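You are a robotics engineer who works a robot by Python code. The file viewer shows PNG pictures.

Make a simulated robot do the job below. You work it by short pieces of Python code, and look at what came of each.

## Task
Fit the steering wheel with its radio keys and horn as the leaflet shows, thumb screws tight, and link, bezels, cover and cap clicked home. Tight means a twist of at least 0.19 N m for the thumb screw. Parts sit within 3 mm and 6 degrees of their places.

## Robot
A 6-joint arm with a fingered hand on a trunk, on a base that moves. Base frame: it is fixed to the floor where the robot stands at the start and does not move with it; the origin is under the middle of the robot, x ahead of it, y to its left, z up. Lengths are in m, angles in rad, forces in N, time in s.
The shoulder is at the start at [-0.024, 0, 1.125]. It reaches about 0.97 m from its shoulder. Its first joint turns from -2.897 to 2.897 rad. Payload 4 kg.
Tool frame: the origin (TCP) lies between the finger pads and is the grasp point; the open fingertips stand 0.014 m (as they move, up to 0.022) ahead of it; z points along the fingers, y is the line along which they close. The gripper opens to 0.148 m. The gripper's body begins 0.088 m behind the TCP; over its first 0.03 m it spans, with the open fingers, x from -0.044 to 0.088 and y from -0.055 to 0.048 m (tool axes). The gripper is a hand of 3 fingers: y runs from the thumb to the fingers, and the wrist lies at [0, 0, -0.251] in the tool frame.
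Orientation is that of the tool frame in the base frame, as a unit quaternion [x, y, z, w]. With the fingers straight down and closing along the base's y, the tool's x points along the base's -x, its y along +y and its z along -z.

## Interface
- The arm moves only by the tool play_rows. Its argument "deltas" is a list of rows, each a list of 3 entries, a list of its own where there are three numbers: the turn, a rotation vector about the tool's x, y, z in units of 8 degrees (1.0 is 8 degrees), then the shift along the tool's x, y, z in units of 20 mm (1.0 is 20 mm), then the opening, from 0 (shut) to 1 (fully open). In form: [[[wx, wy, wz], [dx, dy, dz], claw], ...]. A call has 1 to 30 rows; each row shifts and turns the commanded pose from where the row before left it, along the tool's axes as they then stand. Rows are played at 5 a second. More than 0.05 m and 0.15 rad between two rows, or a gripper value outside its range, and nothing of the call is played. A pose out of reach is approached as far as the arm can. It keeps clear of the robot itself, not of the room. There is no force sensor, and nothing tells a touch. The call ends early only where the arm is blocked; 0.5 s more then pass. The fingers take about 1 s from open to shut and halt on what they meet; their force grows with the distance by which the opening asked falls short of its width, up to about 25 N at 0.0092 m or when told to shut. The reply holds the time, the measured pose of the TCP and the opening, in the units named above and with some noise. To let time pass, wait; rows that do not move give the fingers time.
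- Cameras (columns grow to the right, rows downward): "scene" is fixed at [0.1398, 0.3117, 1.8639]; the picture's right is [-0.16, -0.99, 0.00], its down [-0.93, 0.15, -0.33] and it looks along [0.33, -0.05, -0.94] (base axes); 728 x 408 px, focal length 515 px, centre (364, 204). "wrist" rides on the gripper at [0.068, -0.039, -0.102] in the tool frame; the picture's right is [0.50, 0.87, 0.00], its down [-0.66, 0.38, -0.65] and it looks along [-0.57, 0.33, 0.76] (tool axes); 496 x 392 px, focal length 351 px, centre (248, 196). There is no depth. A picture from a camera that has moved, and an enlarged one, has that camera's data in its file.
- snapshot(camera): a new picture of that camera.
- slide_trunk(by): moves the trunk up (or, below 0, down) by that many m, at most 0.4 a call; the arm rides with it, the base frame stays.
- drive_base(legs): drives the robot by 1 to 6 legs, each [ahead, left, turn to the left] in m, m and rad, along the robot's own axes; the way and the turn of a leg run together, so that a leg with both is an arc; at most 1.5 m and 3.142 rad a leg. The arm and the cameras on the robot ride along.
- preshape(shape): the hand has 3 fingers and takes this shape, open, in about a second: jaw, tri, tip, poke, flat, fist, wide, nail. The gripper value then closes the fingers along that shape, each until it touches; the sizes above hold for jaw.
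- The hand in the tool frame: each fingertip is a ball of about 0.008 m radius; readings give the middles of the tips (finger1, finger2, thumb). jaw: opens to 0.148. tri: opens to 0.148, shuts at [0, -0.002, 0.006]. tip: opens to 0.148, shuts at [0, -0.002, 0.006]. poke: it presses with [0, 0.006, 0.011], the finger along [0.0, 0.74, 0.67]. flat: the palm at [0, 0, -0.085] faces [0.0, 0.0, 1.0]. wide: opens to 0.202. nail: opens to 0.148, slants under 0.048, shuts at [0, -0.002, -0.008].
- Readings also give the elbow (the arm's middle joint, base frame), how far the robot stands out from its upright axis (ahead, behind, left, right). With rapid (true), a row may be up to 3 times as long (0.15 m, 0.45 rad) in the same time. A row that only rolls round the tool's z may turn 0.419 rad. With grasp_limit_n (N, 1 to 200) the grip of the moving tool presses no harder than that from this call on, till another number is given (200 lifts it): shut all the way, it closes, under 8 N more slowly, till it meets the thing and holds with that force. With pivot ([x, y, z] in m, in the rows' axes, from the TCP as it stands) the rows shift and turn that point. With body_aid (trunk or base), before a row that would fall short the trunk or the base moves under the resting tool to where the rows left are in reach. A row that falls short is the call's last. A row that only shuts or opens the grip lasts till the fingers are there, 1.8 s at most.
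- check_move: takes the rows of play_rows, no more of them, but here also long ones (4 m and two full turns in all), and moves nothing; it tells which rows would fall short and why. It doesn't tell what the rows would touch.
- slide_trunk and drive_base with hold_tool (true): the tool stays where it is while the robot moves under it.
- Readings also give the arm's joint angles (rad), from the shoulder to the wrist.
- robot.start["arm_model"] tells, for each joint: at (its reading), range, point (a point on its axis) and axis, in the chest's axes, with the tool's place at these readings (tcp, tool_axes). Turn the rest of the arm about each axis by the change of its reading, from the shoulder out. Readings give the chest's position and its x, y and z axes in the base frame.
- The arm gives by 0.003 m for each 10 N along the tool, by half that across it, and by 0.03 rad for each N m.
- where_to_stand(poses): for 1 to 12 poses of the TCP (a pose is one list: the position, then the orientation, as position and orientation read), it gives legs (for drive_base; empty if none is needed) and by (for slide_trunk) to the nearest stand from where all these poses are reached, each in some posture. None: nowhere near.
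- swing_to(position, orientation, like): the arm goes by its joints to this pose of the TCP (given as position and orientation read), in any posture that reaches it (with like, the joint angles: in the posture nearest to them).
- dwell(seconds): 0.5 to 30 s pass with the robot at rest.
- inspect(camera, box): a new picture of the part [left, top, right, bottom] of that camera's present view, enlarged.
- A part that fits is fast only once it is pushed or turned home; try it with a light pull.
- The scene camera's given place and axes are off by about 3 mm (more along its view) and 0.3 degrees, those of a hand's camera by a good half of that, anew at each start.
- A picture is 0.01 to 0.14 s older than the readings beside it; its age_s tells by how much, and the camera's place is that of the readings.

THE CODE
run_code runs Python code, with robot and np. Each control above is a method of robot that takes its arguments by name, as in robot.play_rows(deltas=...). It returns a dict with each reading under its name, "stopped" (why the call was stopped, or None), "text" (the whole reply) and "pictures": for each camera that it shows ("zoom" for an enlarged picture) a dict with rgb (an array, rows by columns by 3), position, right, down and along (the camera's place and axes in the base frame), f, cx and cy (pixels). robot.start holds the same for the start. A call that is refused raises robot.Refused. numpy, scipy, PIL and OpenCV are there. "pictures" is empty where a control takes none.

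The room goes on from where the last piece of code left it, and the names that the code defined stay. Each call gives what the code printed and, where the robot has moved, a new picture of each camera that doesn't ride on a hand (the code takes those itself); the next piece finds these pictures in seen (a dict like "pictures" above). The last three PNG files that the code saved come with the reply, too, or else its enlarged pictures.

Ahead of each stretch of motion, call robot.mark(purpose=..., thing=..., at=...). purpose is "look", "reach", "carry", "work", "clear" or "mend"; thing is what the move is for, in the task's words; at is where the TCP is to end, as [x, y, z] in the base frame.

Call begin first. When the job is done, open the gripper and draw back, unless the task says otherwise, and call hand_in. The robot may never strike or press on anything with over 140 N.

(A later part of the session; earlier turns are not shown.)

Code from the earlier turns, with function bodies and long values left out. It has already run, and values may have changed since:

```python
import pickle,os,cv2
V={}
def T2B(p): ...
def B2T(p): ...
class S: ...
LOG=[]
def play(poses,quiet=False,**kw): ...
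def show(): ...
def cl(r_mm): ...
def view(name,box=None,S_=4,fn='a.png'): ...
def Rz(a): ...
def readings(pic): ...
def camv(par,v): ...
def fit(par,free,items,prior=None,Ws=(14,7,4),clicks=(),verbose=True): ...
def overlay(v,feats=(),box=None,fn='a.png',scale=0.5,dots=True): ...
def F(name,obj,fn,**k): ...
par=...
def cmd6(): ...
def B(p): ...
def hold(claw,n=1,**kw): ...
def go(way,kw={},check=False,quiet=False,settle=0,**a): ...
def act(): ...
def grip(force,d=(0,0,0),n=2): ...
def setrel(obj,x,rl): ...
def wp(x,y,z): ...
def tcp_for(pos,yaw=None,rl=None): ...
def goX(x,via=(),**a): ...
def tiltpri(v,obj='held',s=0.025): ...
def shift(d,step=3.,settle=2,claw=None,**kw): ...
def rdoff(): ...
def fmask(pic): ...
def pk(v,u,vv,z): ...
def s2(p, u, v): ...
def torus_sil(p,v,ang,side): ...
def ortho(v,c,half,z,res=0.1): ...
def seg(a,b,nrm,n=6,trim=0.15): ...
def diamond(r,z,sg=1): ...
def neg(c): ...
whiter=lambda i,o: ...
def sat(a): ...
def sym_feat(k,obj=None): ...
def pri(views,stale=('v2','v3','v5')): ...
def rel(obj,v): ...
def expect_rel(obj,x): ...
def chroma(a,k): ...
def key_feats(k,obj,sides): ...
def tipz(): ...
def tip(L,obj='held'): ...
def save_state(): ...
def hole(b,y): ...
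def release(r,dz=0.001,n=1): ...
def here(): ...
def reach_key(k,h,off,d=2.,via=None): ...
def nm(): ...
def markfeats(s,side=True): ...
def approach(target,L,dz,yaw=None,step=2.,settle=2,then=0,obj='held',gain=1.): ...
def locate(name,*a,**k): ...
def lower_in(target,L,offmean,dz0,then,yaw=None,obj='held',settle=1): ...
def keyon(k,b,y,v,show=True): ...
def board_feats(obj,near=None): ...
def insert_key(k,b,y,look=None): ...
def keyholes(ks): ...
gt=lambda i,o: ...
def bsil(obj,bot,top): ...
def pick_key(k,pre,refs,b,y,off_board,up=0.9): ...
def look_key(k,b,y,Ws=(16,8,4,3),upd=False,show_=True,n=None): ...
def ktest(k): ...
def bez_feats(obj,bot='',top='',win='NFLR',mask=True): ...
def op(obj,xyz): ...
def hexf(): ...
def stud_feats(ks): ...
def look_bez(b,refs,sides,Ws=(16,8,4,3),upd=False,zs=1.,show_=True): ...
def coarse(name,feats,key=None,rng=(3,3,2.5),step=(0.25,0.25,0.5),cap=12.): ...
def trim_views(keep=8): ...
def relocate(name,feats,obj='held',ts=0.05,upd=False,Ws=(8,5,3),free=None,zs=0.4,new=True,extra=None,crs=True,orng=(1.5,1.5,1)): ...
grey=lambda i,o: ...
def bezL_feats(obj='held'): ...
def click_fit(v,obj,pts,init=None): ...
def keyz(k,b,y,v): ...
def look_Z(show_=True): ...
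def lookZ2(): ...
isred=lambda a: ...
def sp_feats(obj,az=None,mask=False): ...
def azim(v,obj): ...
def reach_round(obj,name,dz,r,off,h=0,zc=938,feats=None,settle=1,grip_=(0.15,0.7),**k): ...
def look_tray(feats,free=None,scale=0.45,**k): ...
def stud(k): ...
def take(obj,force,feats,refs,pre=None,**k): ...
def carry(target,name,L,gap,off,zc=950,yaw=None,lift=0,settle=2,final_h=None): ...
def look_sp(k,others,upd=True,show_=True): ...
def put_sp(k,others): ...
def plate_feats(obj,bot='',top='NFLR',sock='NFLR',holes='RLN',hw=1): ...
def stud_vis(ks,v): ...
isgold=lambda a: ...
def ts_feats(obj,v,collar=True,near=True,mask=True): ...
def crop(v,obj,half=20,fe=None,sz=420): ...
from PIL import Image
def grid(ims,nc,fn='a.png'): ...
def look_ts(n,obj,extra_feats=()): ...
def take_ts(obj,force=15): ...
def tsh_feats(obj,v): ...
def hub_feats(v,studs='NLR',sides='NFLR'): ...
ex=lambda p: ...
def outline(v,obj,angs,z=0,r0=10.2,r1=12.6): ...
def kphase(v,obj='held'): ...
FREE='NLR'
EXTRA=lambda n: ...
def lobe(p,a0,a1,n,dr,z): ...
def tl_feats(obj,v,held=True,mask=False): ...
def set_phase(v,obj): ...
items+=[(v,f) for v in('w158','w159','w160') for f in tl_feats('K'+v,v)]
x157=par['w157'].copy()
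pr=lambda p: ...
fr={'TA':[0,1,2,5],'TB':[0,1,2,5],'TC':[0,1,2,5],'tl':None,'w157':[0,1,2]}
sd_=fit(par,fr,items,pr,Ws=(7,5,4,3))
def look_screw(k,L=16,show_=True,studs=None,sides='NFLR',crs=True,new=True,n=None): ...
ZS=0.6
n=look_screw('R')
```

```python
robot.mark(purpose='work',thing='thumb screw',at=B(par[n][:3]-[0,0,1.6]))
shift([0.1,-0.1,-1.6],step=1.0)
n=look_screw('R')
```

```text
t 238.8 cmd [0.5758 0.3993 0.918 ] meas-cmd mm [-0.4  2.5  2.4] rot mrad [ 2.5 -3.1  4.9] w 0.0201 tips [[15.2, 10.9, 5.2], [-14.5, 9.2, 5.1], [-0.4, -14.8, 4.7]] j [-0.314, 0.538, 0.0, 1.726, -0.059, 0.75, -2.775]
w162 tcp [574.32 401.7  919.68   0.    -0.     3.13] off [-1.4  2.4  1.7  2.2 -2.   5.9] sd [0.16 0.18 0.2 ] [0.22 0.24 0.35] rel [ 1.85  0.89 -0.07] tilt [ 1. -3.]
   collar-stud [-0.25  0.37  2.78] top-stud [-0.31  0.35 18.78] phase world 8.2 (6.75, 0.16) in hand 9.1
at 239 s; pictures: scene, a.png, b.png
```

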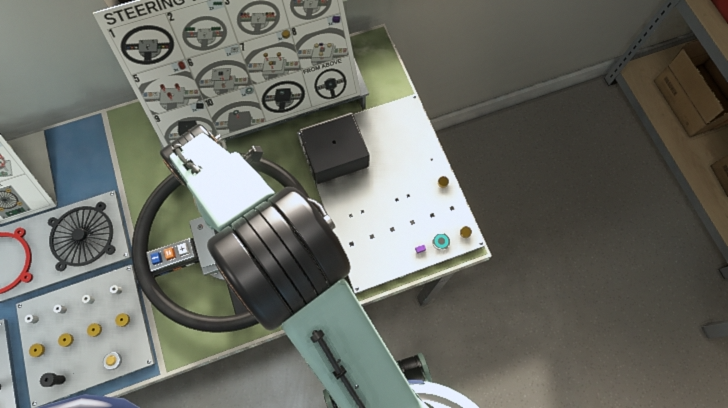

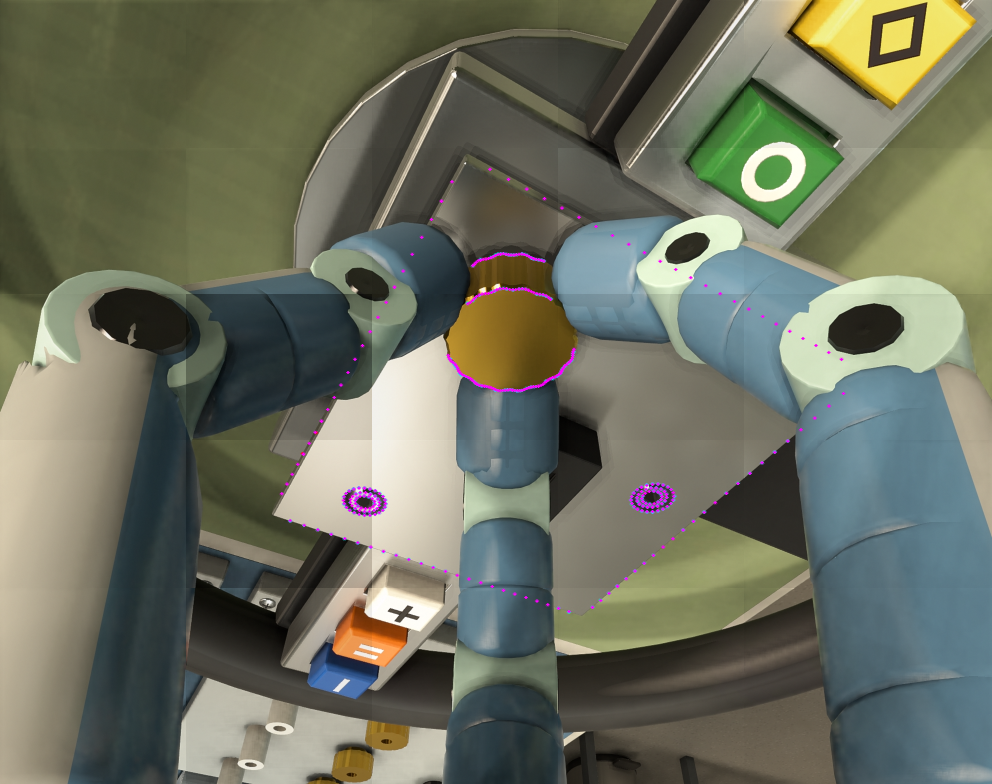

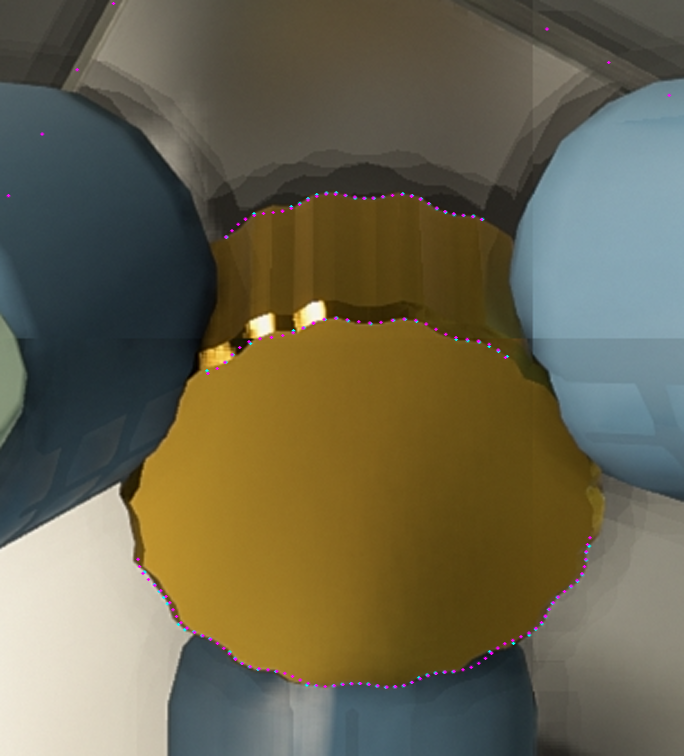

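```python
def turn(dh,dz=0,piv=(1.3,0.1),cen=None,rate=0.14,settle=2,**kw):
    """turn the hand by dh about the screw; piv: the axis in the hand (mm), cen: the axis in commanded table coordinates"""
    n=int(np.ceil(abs(dh)/rate));p0=1000*B2T(S.p);pv=np.r_[piv,0]
    c0=p0+Rz(S.h)@pv;c1=c0 if cen is None else np.r_[cen,c0[2]]
    ps=[]
    for i in range(1,n+1):
        f=i/n;c=c0+(c1-c0)*min(1,i/min(n,6))-[0,0,dz*f]
        ps.append((T2B(c-Rz(S.h+dh*f)@pv)/1000,Rz(dh*f)@S.R,S.claw))
    S.h+=dh
    return play(ps+[ps[-1]]*settle,**kw)
robot.mark(purpose='work',thing='thumb screw',at=B(par[n][:3]))
turn(-1.62,0.3,cen=(574.0,399.0))
n=look_screw('R')
```

```text
t 242.1 cmd [0.574  0.3977 0.9177] meas-cmd mm [-0.7  0.9  1.2] rot mrad [-4.5 -3.5  6.9] w 0.0198 tips [[15.2, 10.9, 5.2], [-14.5, 9.2, 5.1], [-0.4, -14.8, 4.7]] j [-0.314, 0.534, 0.0, 1.733, -0.066, 0.747, -1.15]
w163 tcp [574.05 399.24 919.37  -0.    -0.     1.51] off [ 0.   1.5  1.6 -4.2 -3.7  6.2] sd [0.09 0.14 0.17] [0.2  0.21 0.35] rel [ 1.52  0.86 -0.12] tilt [-5. -5.]
   collar-stud [0.61 0.24 2.42] top-stud [ 0.52  0.32 18.42] phase world 15.7 (14.29, 0.16) in hand 9.4
at 242 s; pictures: scene, a.png, b.png
```

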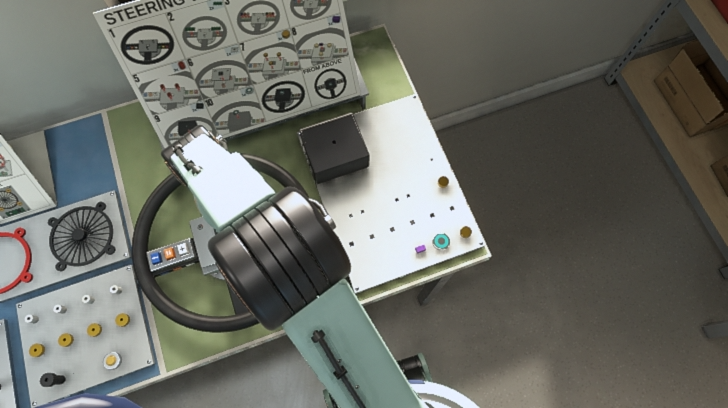

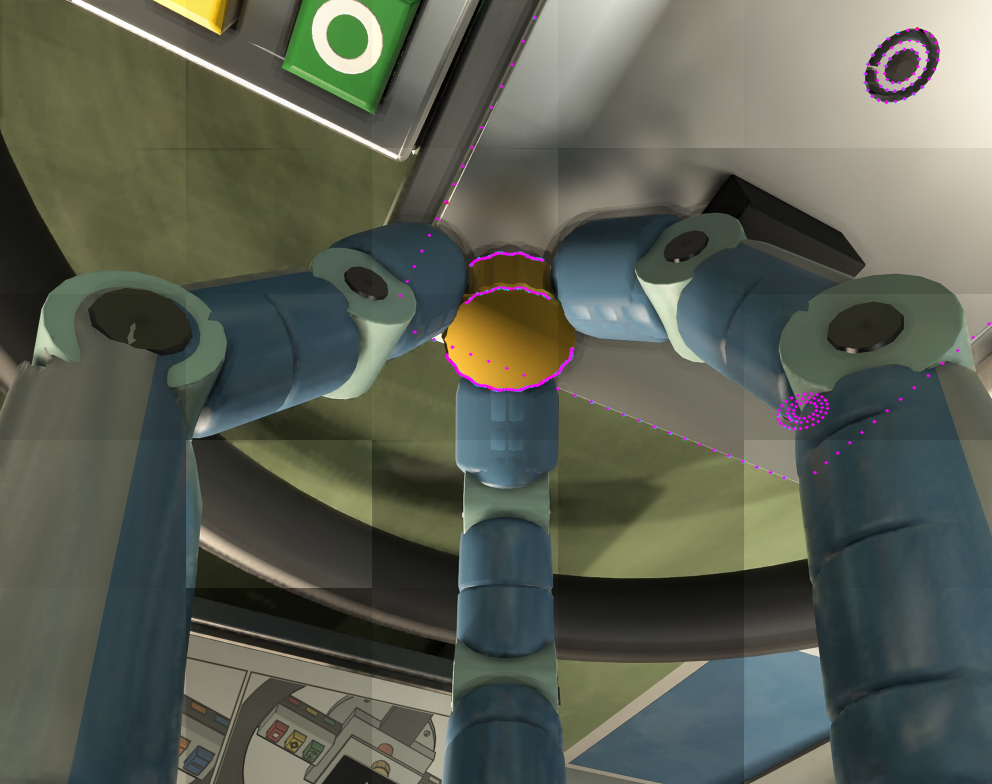

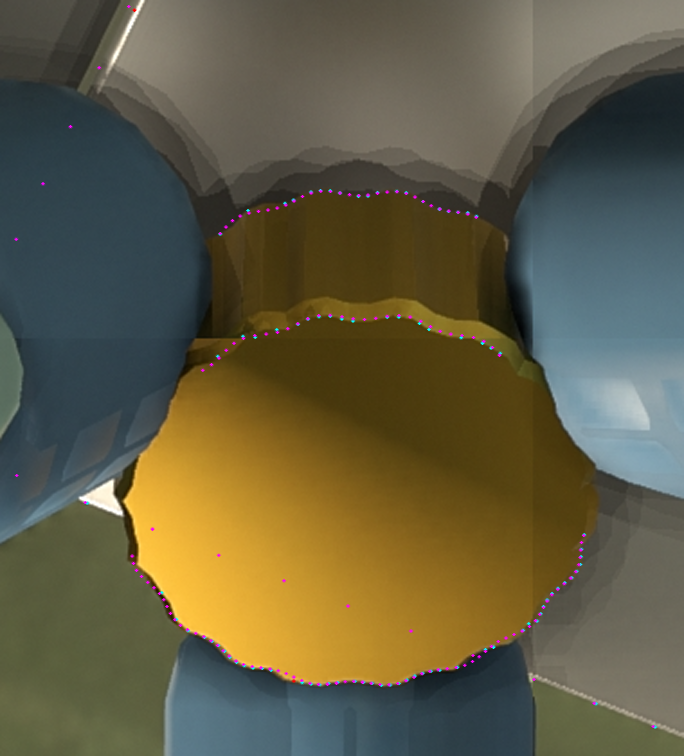

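```python
turn(-2.0,0.5,cen=(574.0,399.0))
n=look_screw('R')
```

```text
t 246.0 cmd [0.5728 0.3995 0.9172] meas-cmd mm [-2.4  1.1  2.9] rot mrad [-0.9  1.8  3.8] w 0.0205 tips [[15.2, 10.9, 5.2], [-14.5, 9.2, 5.1], [-0.4, -14.8, 4.7]] j [-0.318, 0.534, 0.0, 1.735, -0.063, 0.749, 0.853]
w164 tcp [570.89 399.98 918.88  -0.     0.    -0.5 ] off [-1.9  0.4  1.7 -1.2  1.3  2.8] sd [0.11 0.13 0.17] [0.16 0.24 0.34] rel [ 1.84  0.8  -0.14] tilt [-1.  1.]
   collar-stud [ 0.11 -0.7   1.92] top-stud [ 0.12 -0.69 17.92] phase world 0.7 (19.56, 0.18) in hand 9.2
at 246 s; pictures: scene, a.png, b.png
```

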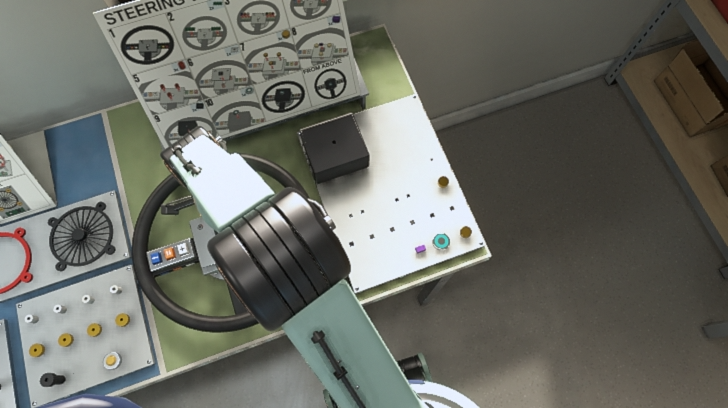

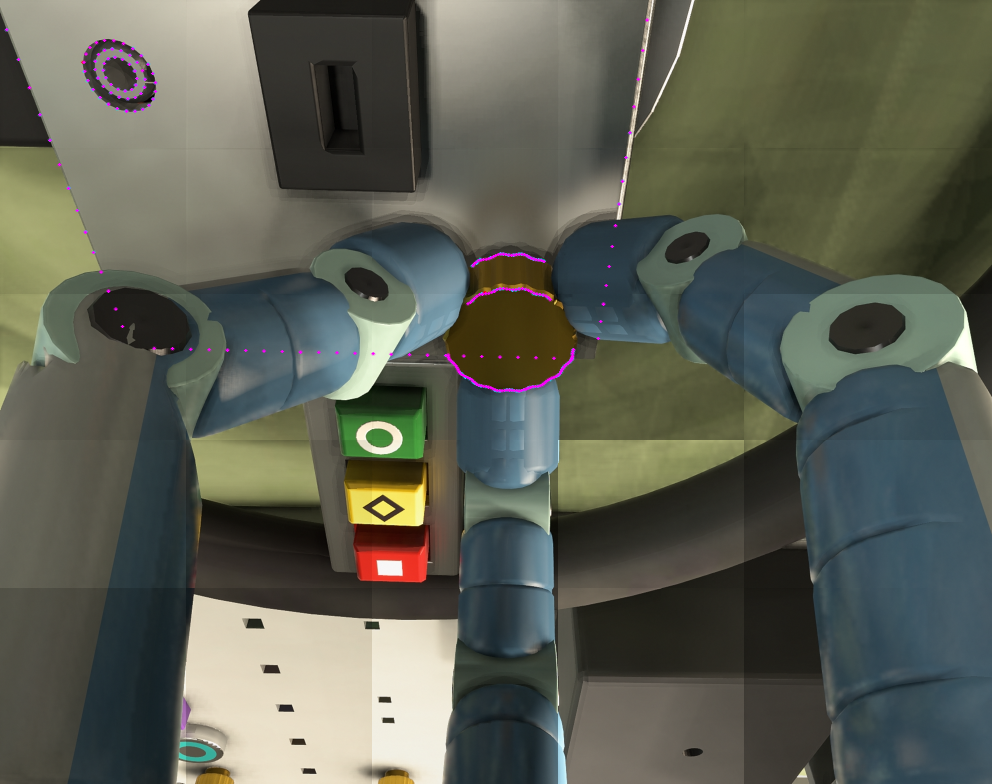

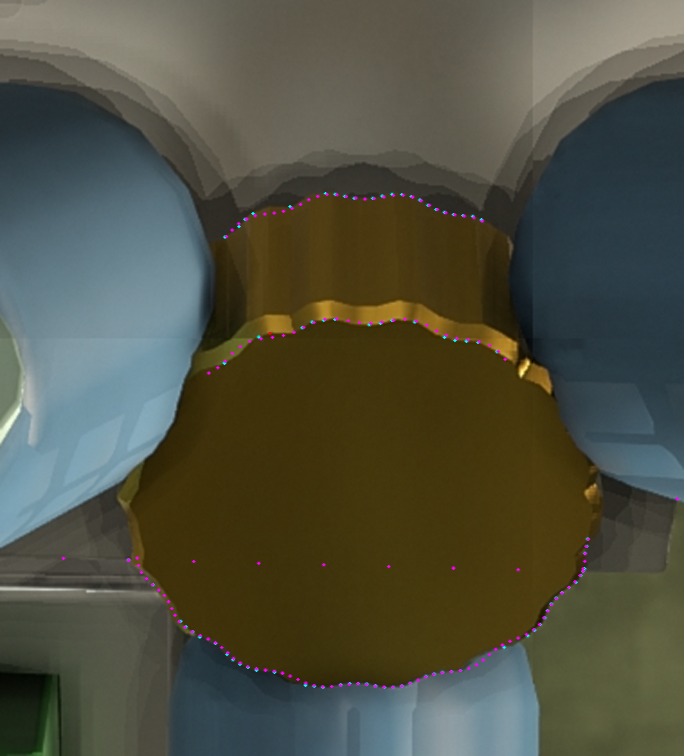

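```python
def axis_h(n,k):
    c=camv(par,n)[0];d=V[n]['held'][:3]-c;s=stud(k);t=((s-c)[:2]@d[:2])/(d[:2]@d[:2]);return round(float((c+t*d-s)[2]),2)
print([axis_h(v,'R') for v in('w161','w162','w163','w164')])
def roll(dh,piv=(1.3,0.1),rate=0.38,settle=2,ease=True,quiet=False,**kw):
    """roll-only rows about the screw's axis"""
    n=int(np.ceil(abs(dh)/rate))+(1 if ease else 0);w=np.ones(n)
    if ease and n>2: w[0]=w[-1]=0.5
    w*=dh/w.sum();pv=np.r_[piv,0];c=1000*B2T(S.p)+Rz(S.h)@pv
    rows=[[[0,0,float(-np.degrees(x)/8)],[0,0,0],float(S.claw)] for x in w]+[[[0,0,0],[0,0,0],float(S.claw)]]*settle
    r=robot.play_rows(deltas=rows,pivot=[piv[1]/1000,piv[0]/1000,0],**kw)
    pt=np.array([piv[1],piv[0],0])/1000;c=S.p+S.R@pt
    S.R=S.R@Rz(-dh);S.p=c-S.R@pt;S.h+=dh;S.last=r
    LOG.append((S.p.copy(),S.R.copy(),{k:v for k,v in r.items() if k!='pictures'}))
    if r['stopped']: print('STOPPED',r['stopped'],r['text'])
    if not quiet: show()
    return r
print(S.R.round(3),S.h)
turn(-2.0,0.5,cen=(574.0,399.0))
n=look_screw('R');print(axis_h(n,'R'),S.last['text'].split('joints allow')[1][:50])
```

```text
[19.51, 19.4, 19.24, 18.84]
[[ 0.307  0.952  0.   ]
 [ 0.952 -0.307 -0.   ]
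 [-0.    -0.    -1.   ]] -0.5
t 249.9 cmd [0.575  0.3999 0.9167] meas-cmd mm [-2.6  3.1  3.4] rot mrad [-0.6  2.8 11. ] w 0.0205 tips [[15.2, 10.9, 5.2], [-14.5, 9.2, 5.1], [0.0, -15.6, 5.1]] j [-0.318, 0.539, 0.0, 1.723, -0.061, 0.757, 2.847]
w165 tcp [572.26 402.95 918.8   -0.     0.    -2.49] off [-2.7  3.1  2.1 -1.7  3.4 11.5] sd [0.13 0.12 0.25] [0.22 0.18 0.39] rel [ 1.35  1.16 -0.38] tilt [1. 6.]
   collar-stud [-0.98  0.72  1.6 ] top-stud [-0.88  0.71 17.6 ] phase world 7.4 (6.78, 0.18) in hand 10.0
19.05  a turn about the tool's z of: [0.175, -5.76]
trun
at 250 s; pictures: scene, a.png, b.png
```

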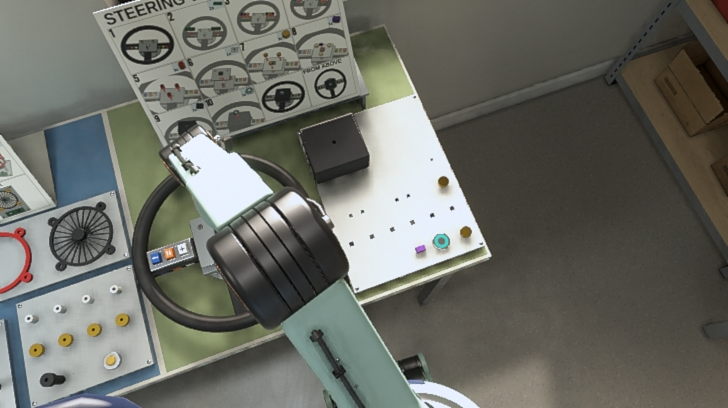

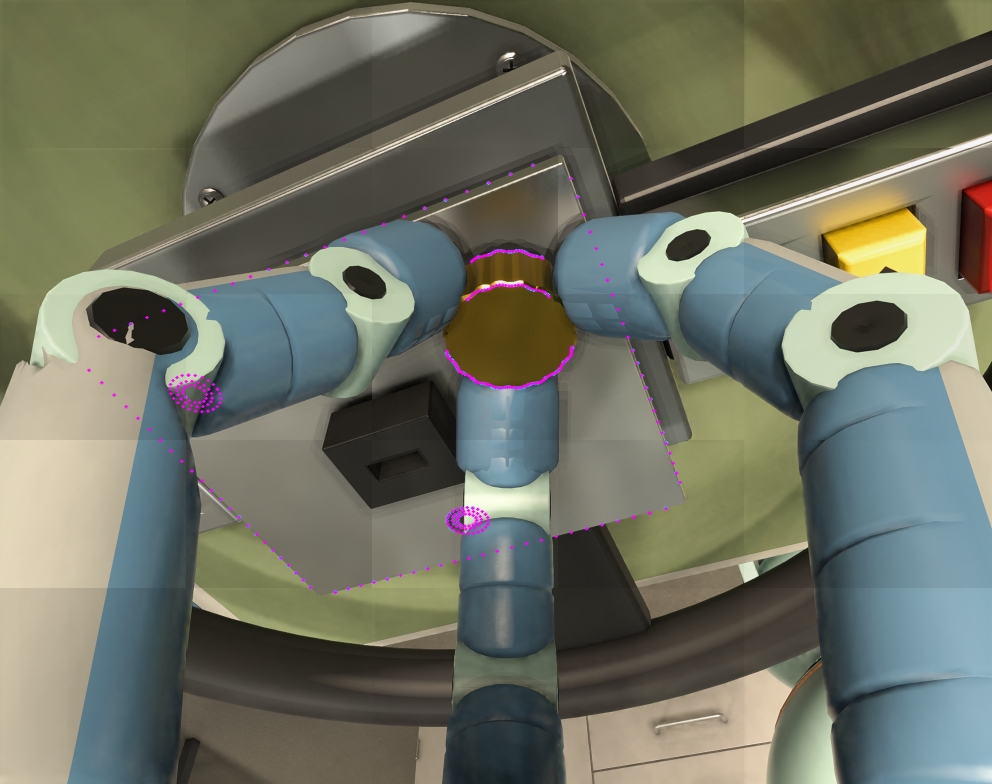

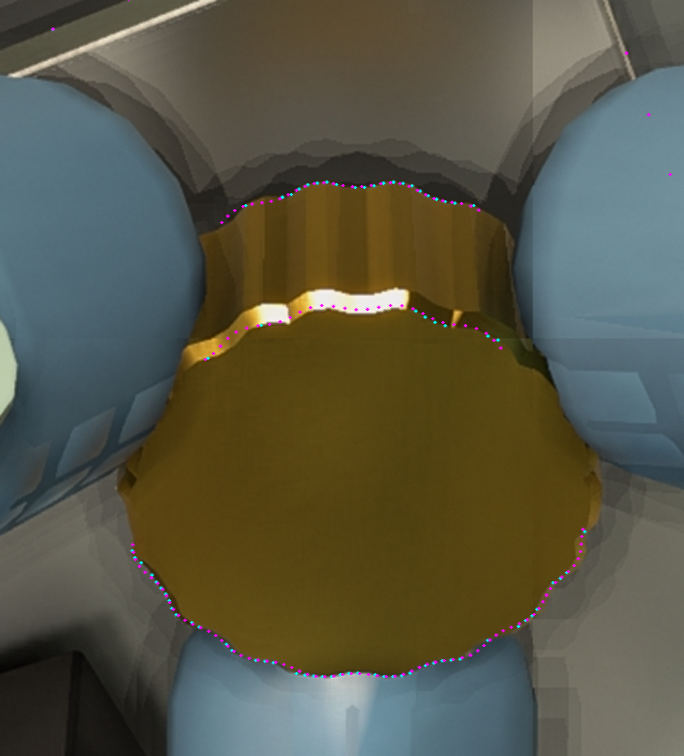

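```python
shift([0,0,4.0],step=2.0)
n=look_screw('R');print(axis_h(n,'R'))
```

```text
t 251.2 cmd [0.575  0.3999 0.9207] meas-cmd mm [-1.2  3.6  0.8] rot mrad [-1.3  5.5 11. ] w 0.0195 tips [[14.6, 11.0, 5.9], [-14.2, 9.9, 6.3], [-0.3, -15.3, 4.8]] j [-0.318, 0.538, 0.0, 1.723, -0.061, 0.761, 2.845]
w166 tcp [572.85 402.69 919.89  -0.     0.01  -2.49] off [-2.1  2.8 -0.8 -2.6  5.2 10.9] sd [0.13 0.18 0.25] [0.24 0.22 0.41] rel [ 1.62  0.9  -1.05] tilt [-4.  0.]
   collar-stud [-0.67  0.43  2.02] top-stud [-0.67  0.5  18.02] phase world 7.0 (5.1, 0.13) in hand 9.6
19.1
at 251 s; pictures: scene, a.png, b.png
```

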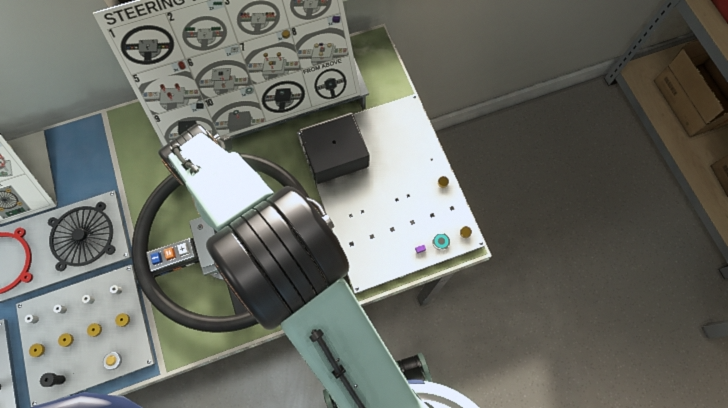

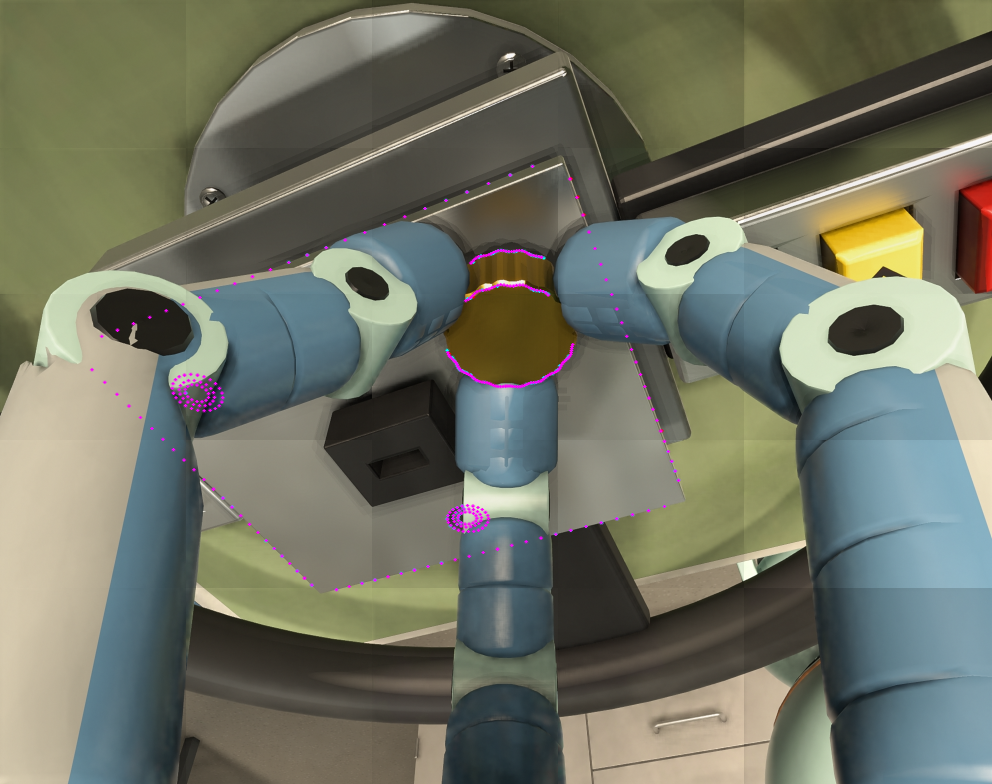

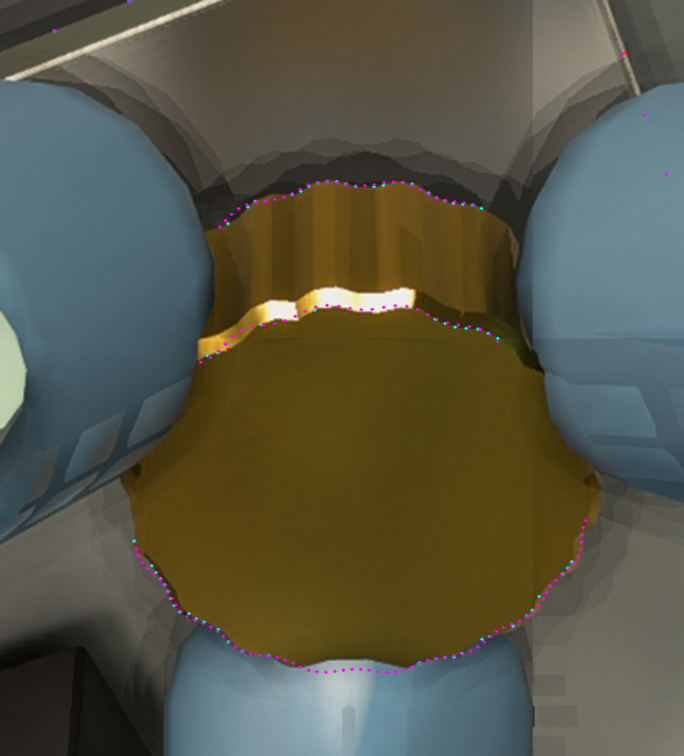

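```python
PIV=(1.2,0.2)
def prow(steps,piv=None,quiet=False,**kw):
    """rows (dh, dz in mm up, claw) about the screw's axis"""
    piv=piv or PIV;pt=np.array([piv[1],piv[0],0])/1000
    for i in range(0,len(steps),30):
        ch=steps[i:i+30]
        r=robot.play_rows(deltas=[[[0,0,float(-np.degrees(a)/8)],[0,0,float(-z/20)],float(c)] for a,z,c in ch],pivot=pt.tolist(),**kw)
        for a,z,c in ch:
            q=S.p+S.R@(pt+[0,0,-z/1000]);S.R=S.R@Rz(-a);S.p=q-S.R@pt;S.h+=a;S.claw=c
        S.last=r;LOG.append((S.p.copy(),S.R.copy(),{k:v for k,v in r.items() if k!='pictures'}))
        if r['stopped']: print('STOPPED',r['stopped'],r['text']);break
    if not quiet: show()
    return r
def rolls(dh,c,z0=0,z1=0,rate=0.40):
    s=np.sign(dh);e=0.135*s;m=int(np.ceil((abs(dh)-0.27)/rate))
    return [(e,z0,c)]+[((dh-2*e)/m,0,c)]*m+[(e,z1,c)]
def wind_back(h1,up,zc,force,r=24):
    z=S.p[2]*1000+up;c=cl(r)
    prow([(0,0,c)]+rolls(h1-S.h,c,up,zc-z),quiet=True)
    return prow([(0,0,0.)],grasp_limit_n=force)
robot.mark(purpose='work',thing='thumb screw',at=B(stud('R')+[0,0,18]))
wind_back(3.18,3,918.4,25)
S.zrel=(0.0,tipz())
n=look_screw('R');print(axis_h(n,'R'))
```

```text
t 257.2 cmd [0.5753 0.3992 0.9184] meas-cmd mm [-0.2  2.1  1.3] rot mrad [ 1.3 -1.5  0.2] w 0.0199 tips [[16.0, 9.7, 5.8], [-14.4, 8.0, 6.5], [0.3, -14.9, 4.4]] j [-0.316, 0.538, 0.0, 1.726, -0.058, 0.752, -2.829]
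w167 tcp [574.19 402.07 919.35   0.    -0.    -3.1 ] off [   -1.1     2.8     1.      2.2    -1.2 -6282.6] sd [0.12 0.19 0.2 ] [0.19 0.26 0.36] rel [ 1.62  1.32 -0.2 ] tilt [-5.  1.]
   collar-stud [-0.16  0.11  2.33] top-stud [-0.15  0.19 18.33] phase world 4.3 (4.97, 0.15) in hand 2.1
18.65
at 257 s; pictures: scene, a.png, b.png
```

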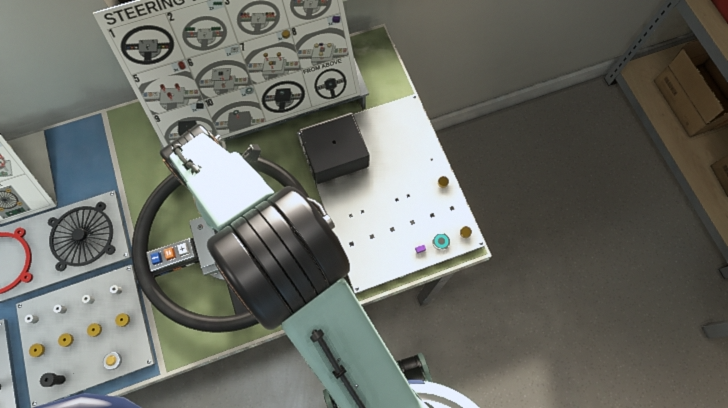

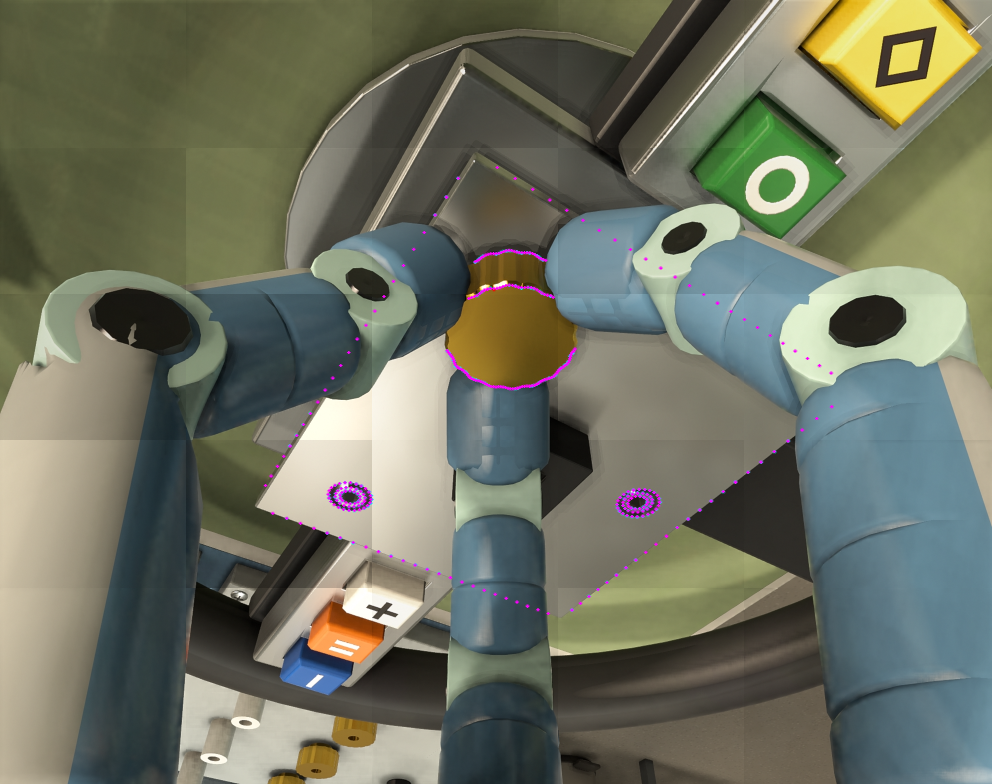

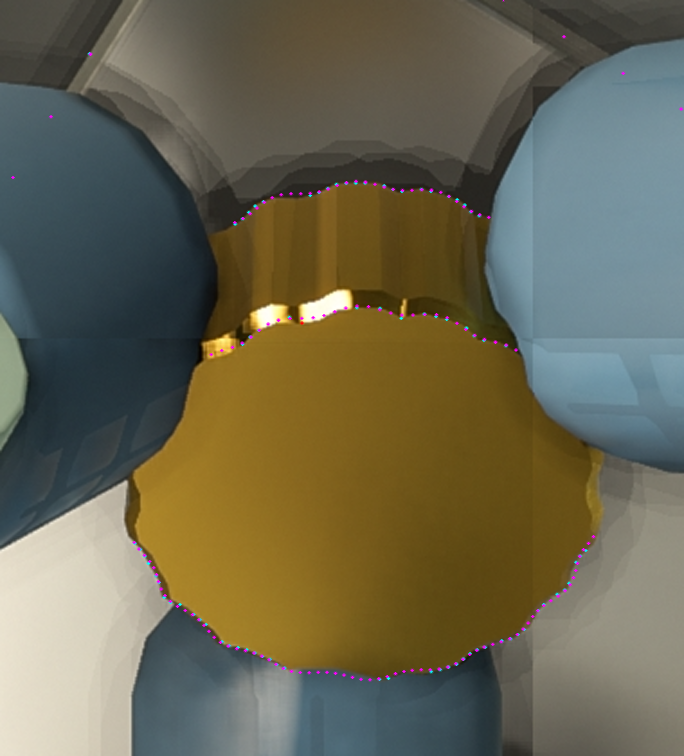

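```python
prow(rolls(-2.84,0.,0,-0.2)+[(0,0,0.)])
n=look_screw('R');print(axis_h(n,'R'))
```

```text
t 259.3 cmd [0.5731 0.3984 0.9182] meas-cmd mm [-0.9  0.5  1.2] rot mrad [-4.3  1.1 -1.7] w 0.0203 tips [[16.0, 9.7, 5.8], [-14.4, 8.0, 6.5], [0.3, -14.9, 4.4]] j [-0.316, 0.532, 0.0, 1.737, -0.066, 0.749, 0.019]
w168 tcp [570.99 398.72 919.38  -0.01   0.     0.34] off [-2.1  0.3  1.2 -5.2  0.6 -1.1] sd [0.24 0.09 0.21] [0.3  0.21 0.41] rel [ 1.69  1.07 -0.01] tilt [1. 4.]
   collar-stud [-0.6  -0.19  2.54] top-stud [-0.54 -0.2  18.54] phase world 2.8 (1.71, 0.09) in hand 3.4
18.15
at 259 s; pictures: scene, a.png, b.png
```

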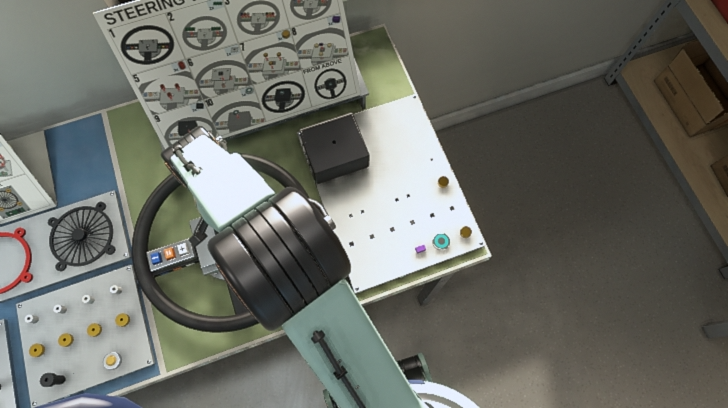

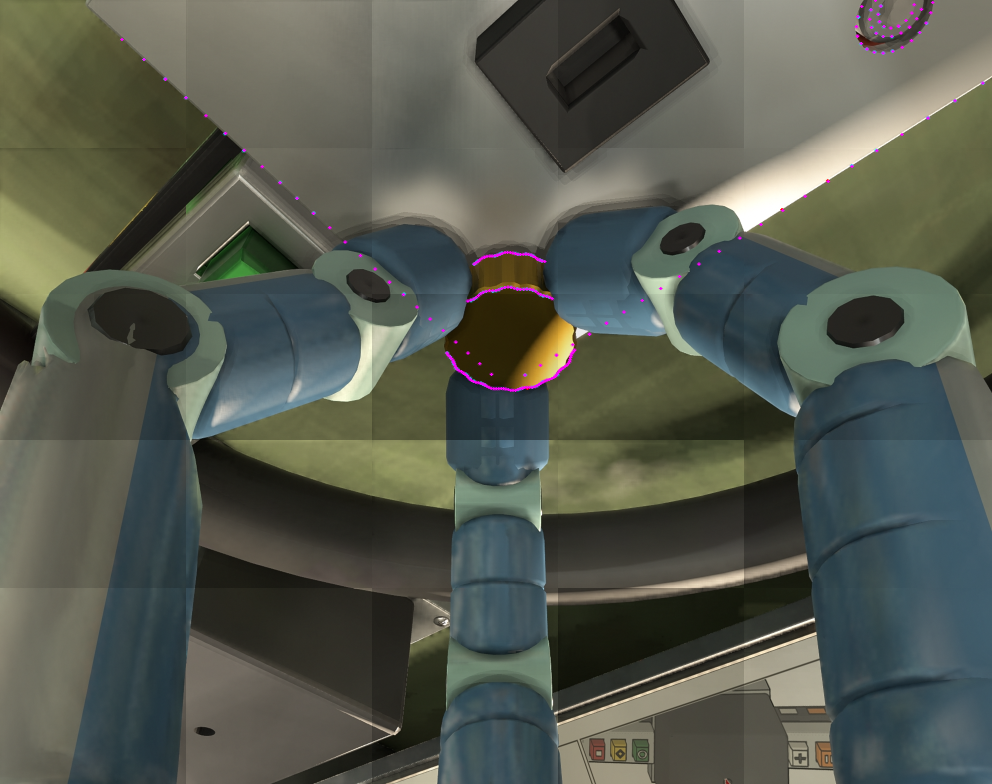

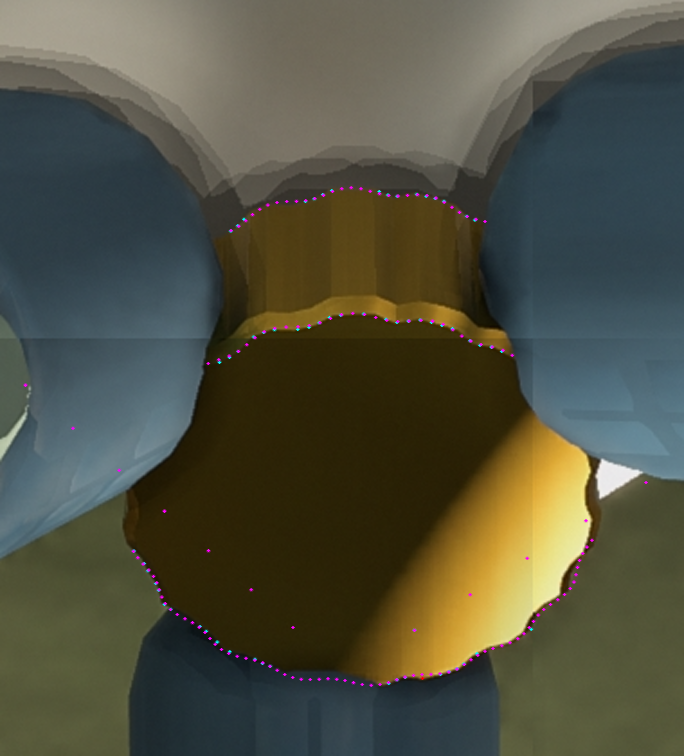

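```python
prow(rolls(-2.88,0.,0,-0.2)+[(0,0,0.)])
n=look_screw('R');print(axis_h(n,'R'))
```

```text
t 261.5 cmd [0.575  0.3998 0.918 ] meas-cmd mm [-0.4  2.2  1. ] rot mrad [ 3.9  2.3 -1. ] w 0.0202 tips [[14.7, 9.1, 5.1], [-14.4, 8.0, 6.5], [0.4, -13.5, 5.7]] j [-0.316, 0.539, 0.0, 1.724, -0.056, 0.752, 2.89]
w169 tcp [572.64 401.78 918.56   0.     0.    -2.54] off [-2.4  2.   0.6  2.6  1.7 -0.5] sd [0.2  0.17 0.3 ] [0.27 0.21 0.42] rel [ 1.89  0.99 -0.2 ] tilt [ 3. -2.]
   collar-stud [-1.09 -0.55  1.53] top-stud [-1.13 -0.6  17.53] phase world 17.9 (17.97, 0.12) in hand 3.5
18.58
at 262 s; pictures: scene, a.png, b.png
```

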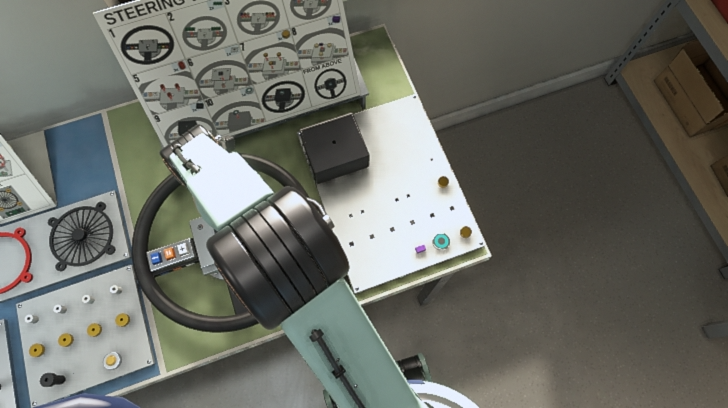

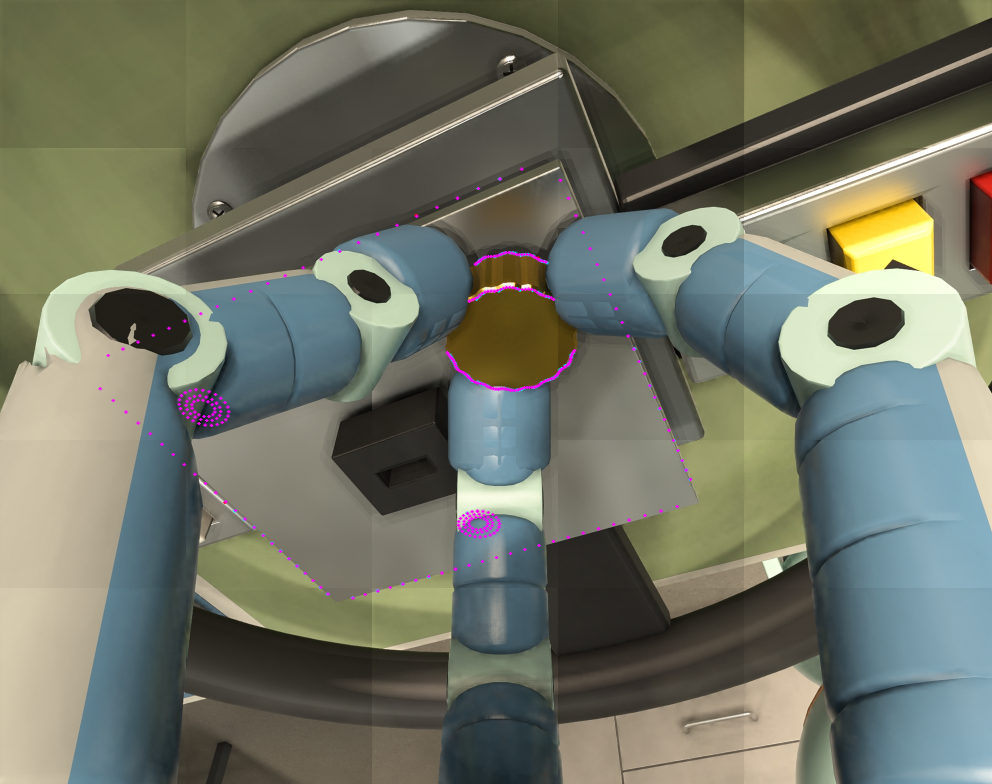

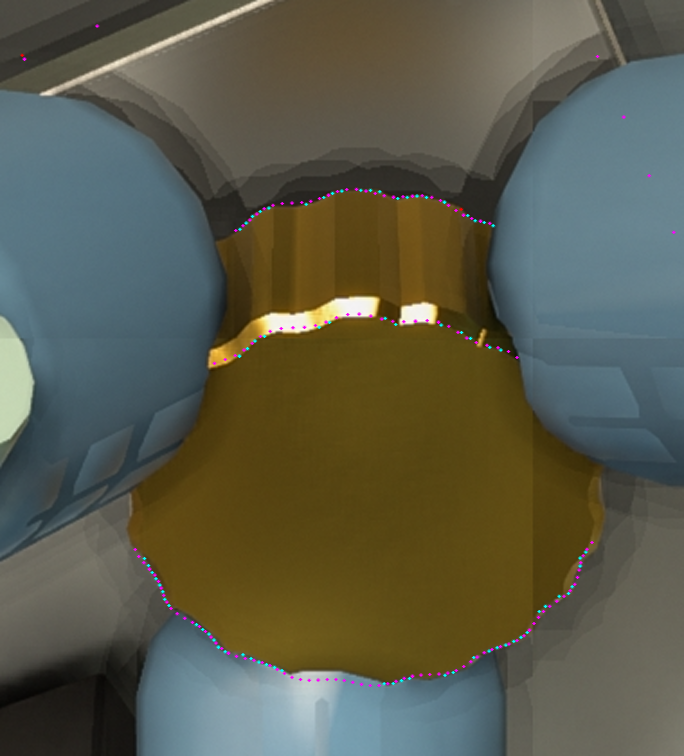

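```python
EXTRA=lambda n:[f for f in plate_feats('plateW','','NFLR','NFLR') if f['name']=='sock']
wind_back(3.18,5,917.2,25)
S.zrel=(0.0,tipz())
n=look_screw('R',show_=False);print(axis_h(n,'R'));n0=n
prow(rolls(-2.88,0.,0,-0.3)+[(0,0,0.)])
n=look_screw('R');print(axis_h(n,'R'))
def cmp(vs,fn='c.png'):
    Image.fromarray(np.hstack([cv2.resize(V[v]['rgb'][440:820,820:1220],None,fx=1.4,fy=1.4) for v in vs])).save(fn)
cmp([n0,n])
```

```text
t 267.9 cmd [0.5753 0.3992 0.9172] meas-cmd mm [-1.1  3.4  0.6] rot mrad [1.5 1.3 7.4] w 0.0199 tips [[15.1, 8.8, 4.9], [-13.7, 8.3, 6.8], [-0.4, -15.7, 6.0]] j [-0.314, 0.538, 0.0, 1.728, -0.058, 0.75, -2.836]
w170 tcp [573.57 402.29 918.61   0.     0.    -3.1 ] off [   -1.8     3.1     1.4     2.3     1.1 -6275.9] sd [0.11 0.18 0.2 ] [0.18 0.25 0.36] rel [ 0.85  1.49 -0.27] tilt [-7. -0.]
   collar-stud [0.02 0.16 1.51] top-stud [ 0.02  0.27 17.51] phase world 17.0 (15.69, 0.11) in hand 14.4
17.8
t 270.1 cmd [0.5731 0.3984 0.9169] meas-cmd mm [0.7 0.7 2.3] rot mrad [ 0.2 -2.8  3.3] w 0.0201 tips [[15.1, 8.8, 4.9], [-13.9, 7.9, 4.7], [0.0, -15.0, 5.0]] j [-0.314, 0.532, 0.0, 1.738, -0.061, 0.744, 0.047]
w171 tcp [570.88 398.41 919.44   0.    -0.     0.3 ] off [-2.2 -0.   2.5  0.4 -2.3  4.4] sd [0.17 0.06 0.22] [0.24 0.16 0.37] rel [ 0.89  1.62 -0.16] tilt [7. 2.]
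   collar-stud [-1.55 -0.16  2.46] top-stud [-1.53 -0.27 18.46] phase world 12.2 (10.61, 0.12) in hand 14.7
17.14
at 270 s; pictures: scene, a.png, b.png, c.png
```

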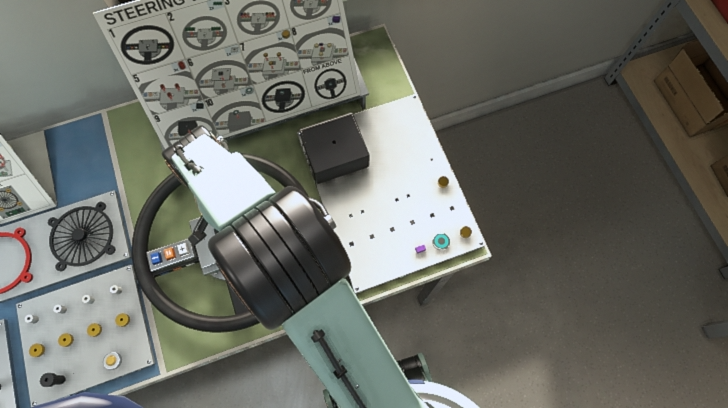

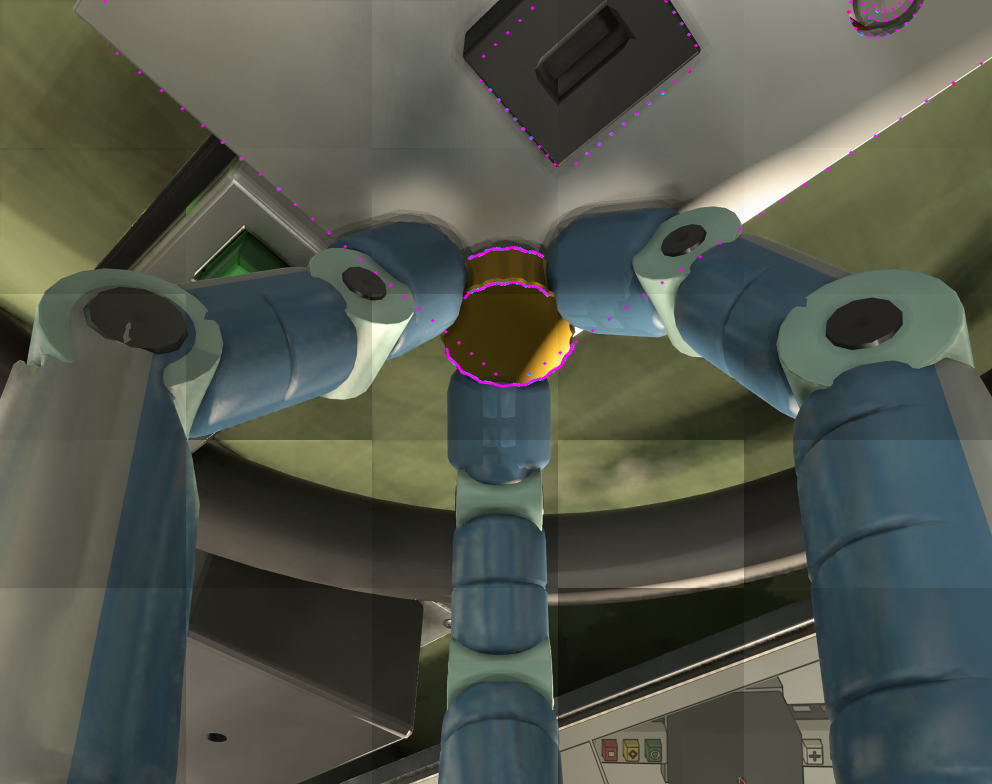

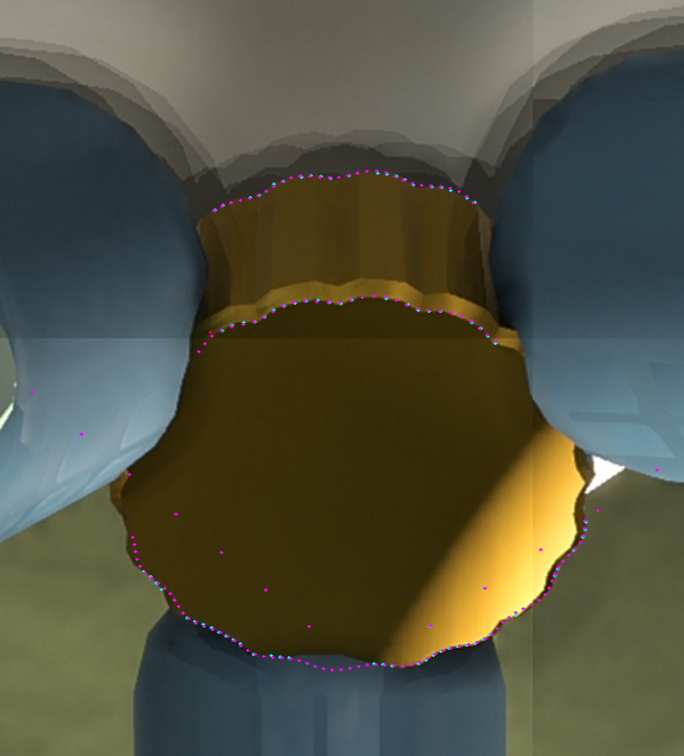

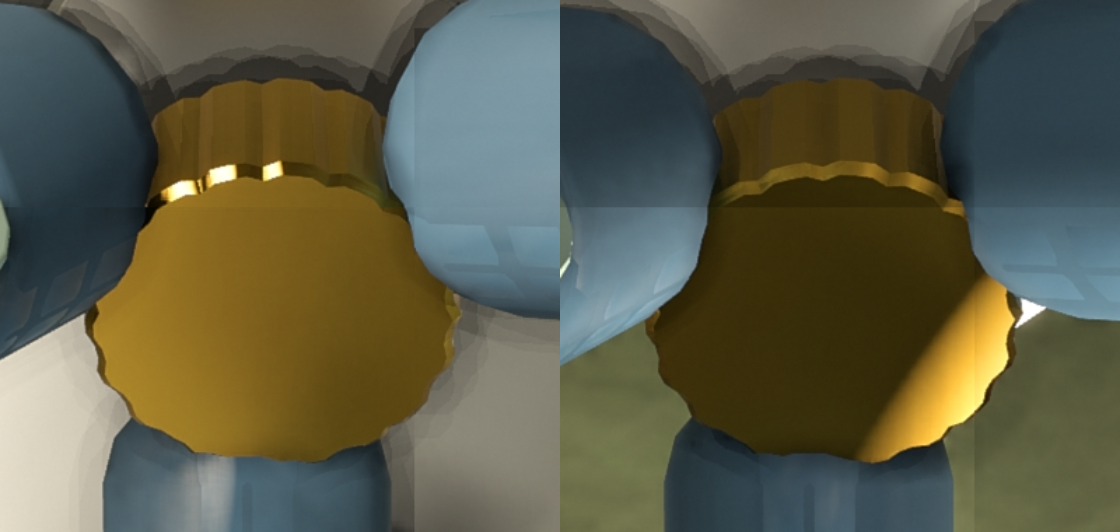

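```python
EXTRA=lambda n:[]
n1=n
prow(rolls(-2.84,0.,0,-0.3)+[(0,0,0.)])
n=look_screw('R');print(axis_h(n,'R'));cmp([n1,n])
```

```text
t 272.2 cmd [0.575  0.3998 0.9166] meas-cmd mm [-1.4  3.1  1.6] rot mrad [ 0.5  4.4 -4.7] w 0.0206 tips [[15.1, 9.4, 4.6], [-13.9, 7.9, 4.7], [0.0, -15.0, 5.0]] j [-0.316, 0.541, 0.0, 1.723, -0.056, 0.757, 2.894]
w172 tcp [572.48 401.36 917.86   0.     0.01  -2.54] off [-2.5  1.5  1.3  0.4  5.1 -3.5] sd [0.21 0.15 0.27] [0.27 0.2  0.4 ] rel [ 0.79  1.66 -0.09] tilt [-4. -3.]
   collar-stud [ 0.04 -1.01  0.95] top-stud [-0.01 -0.95 16.95] phase world 9.4 (9.16, 0.16) in hand 15.2
16.44
at 272 s; pictures: scene, a.png, b.png, c.png
```

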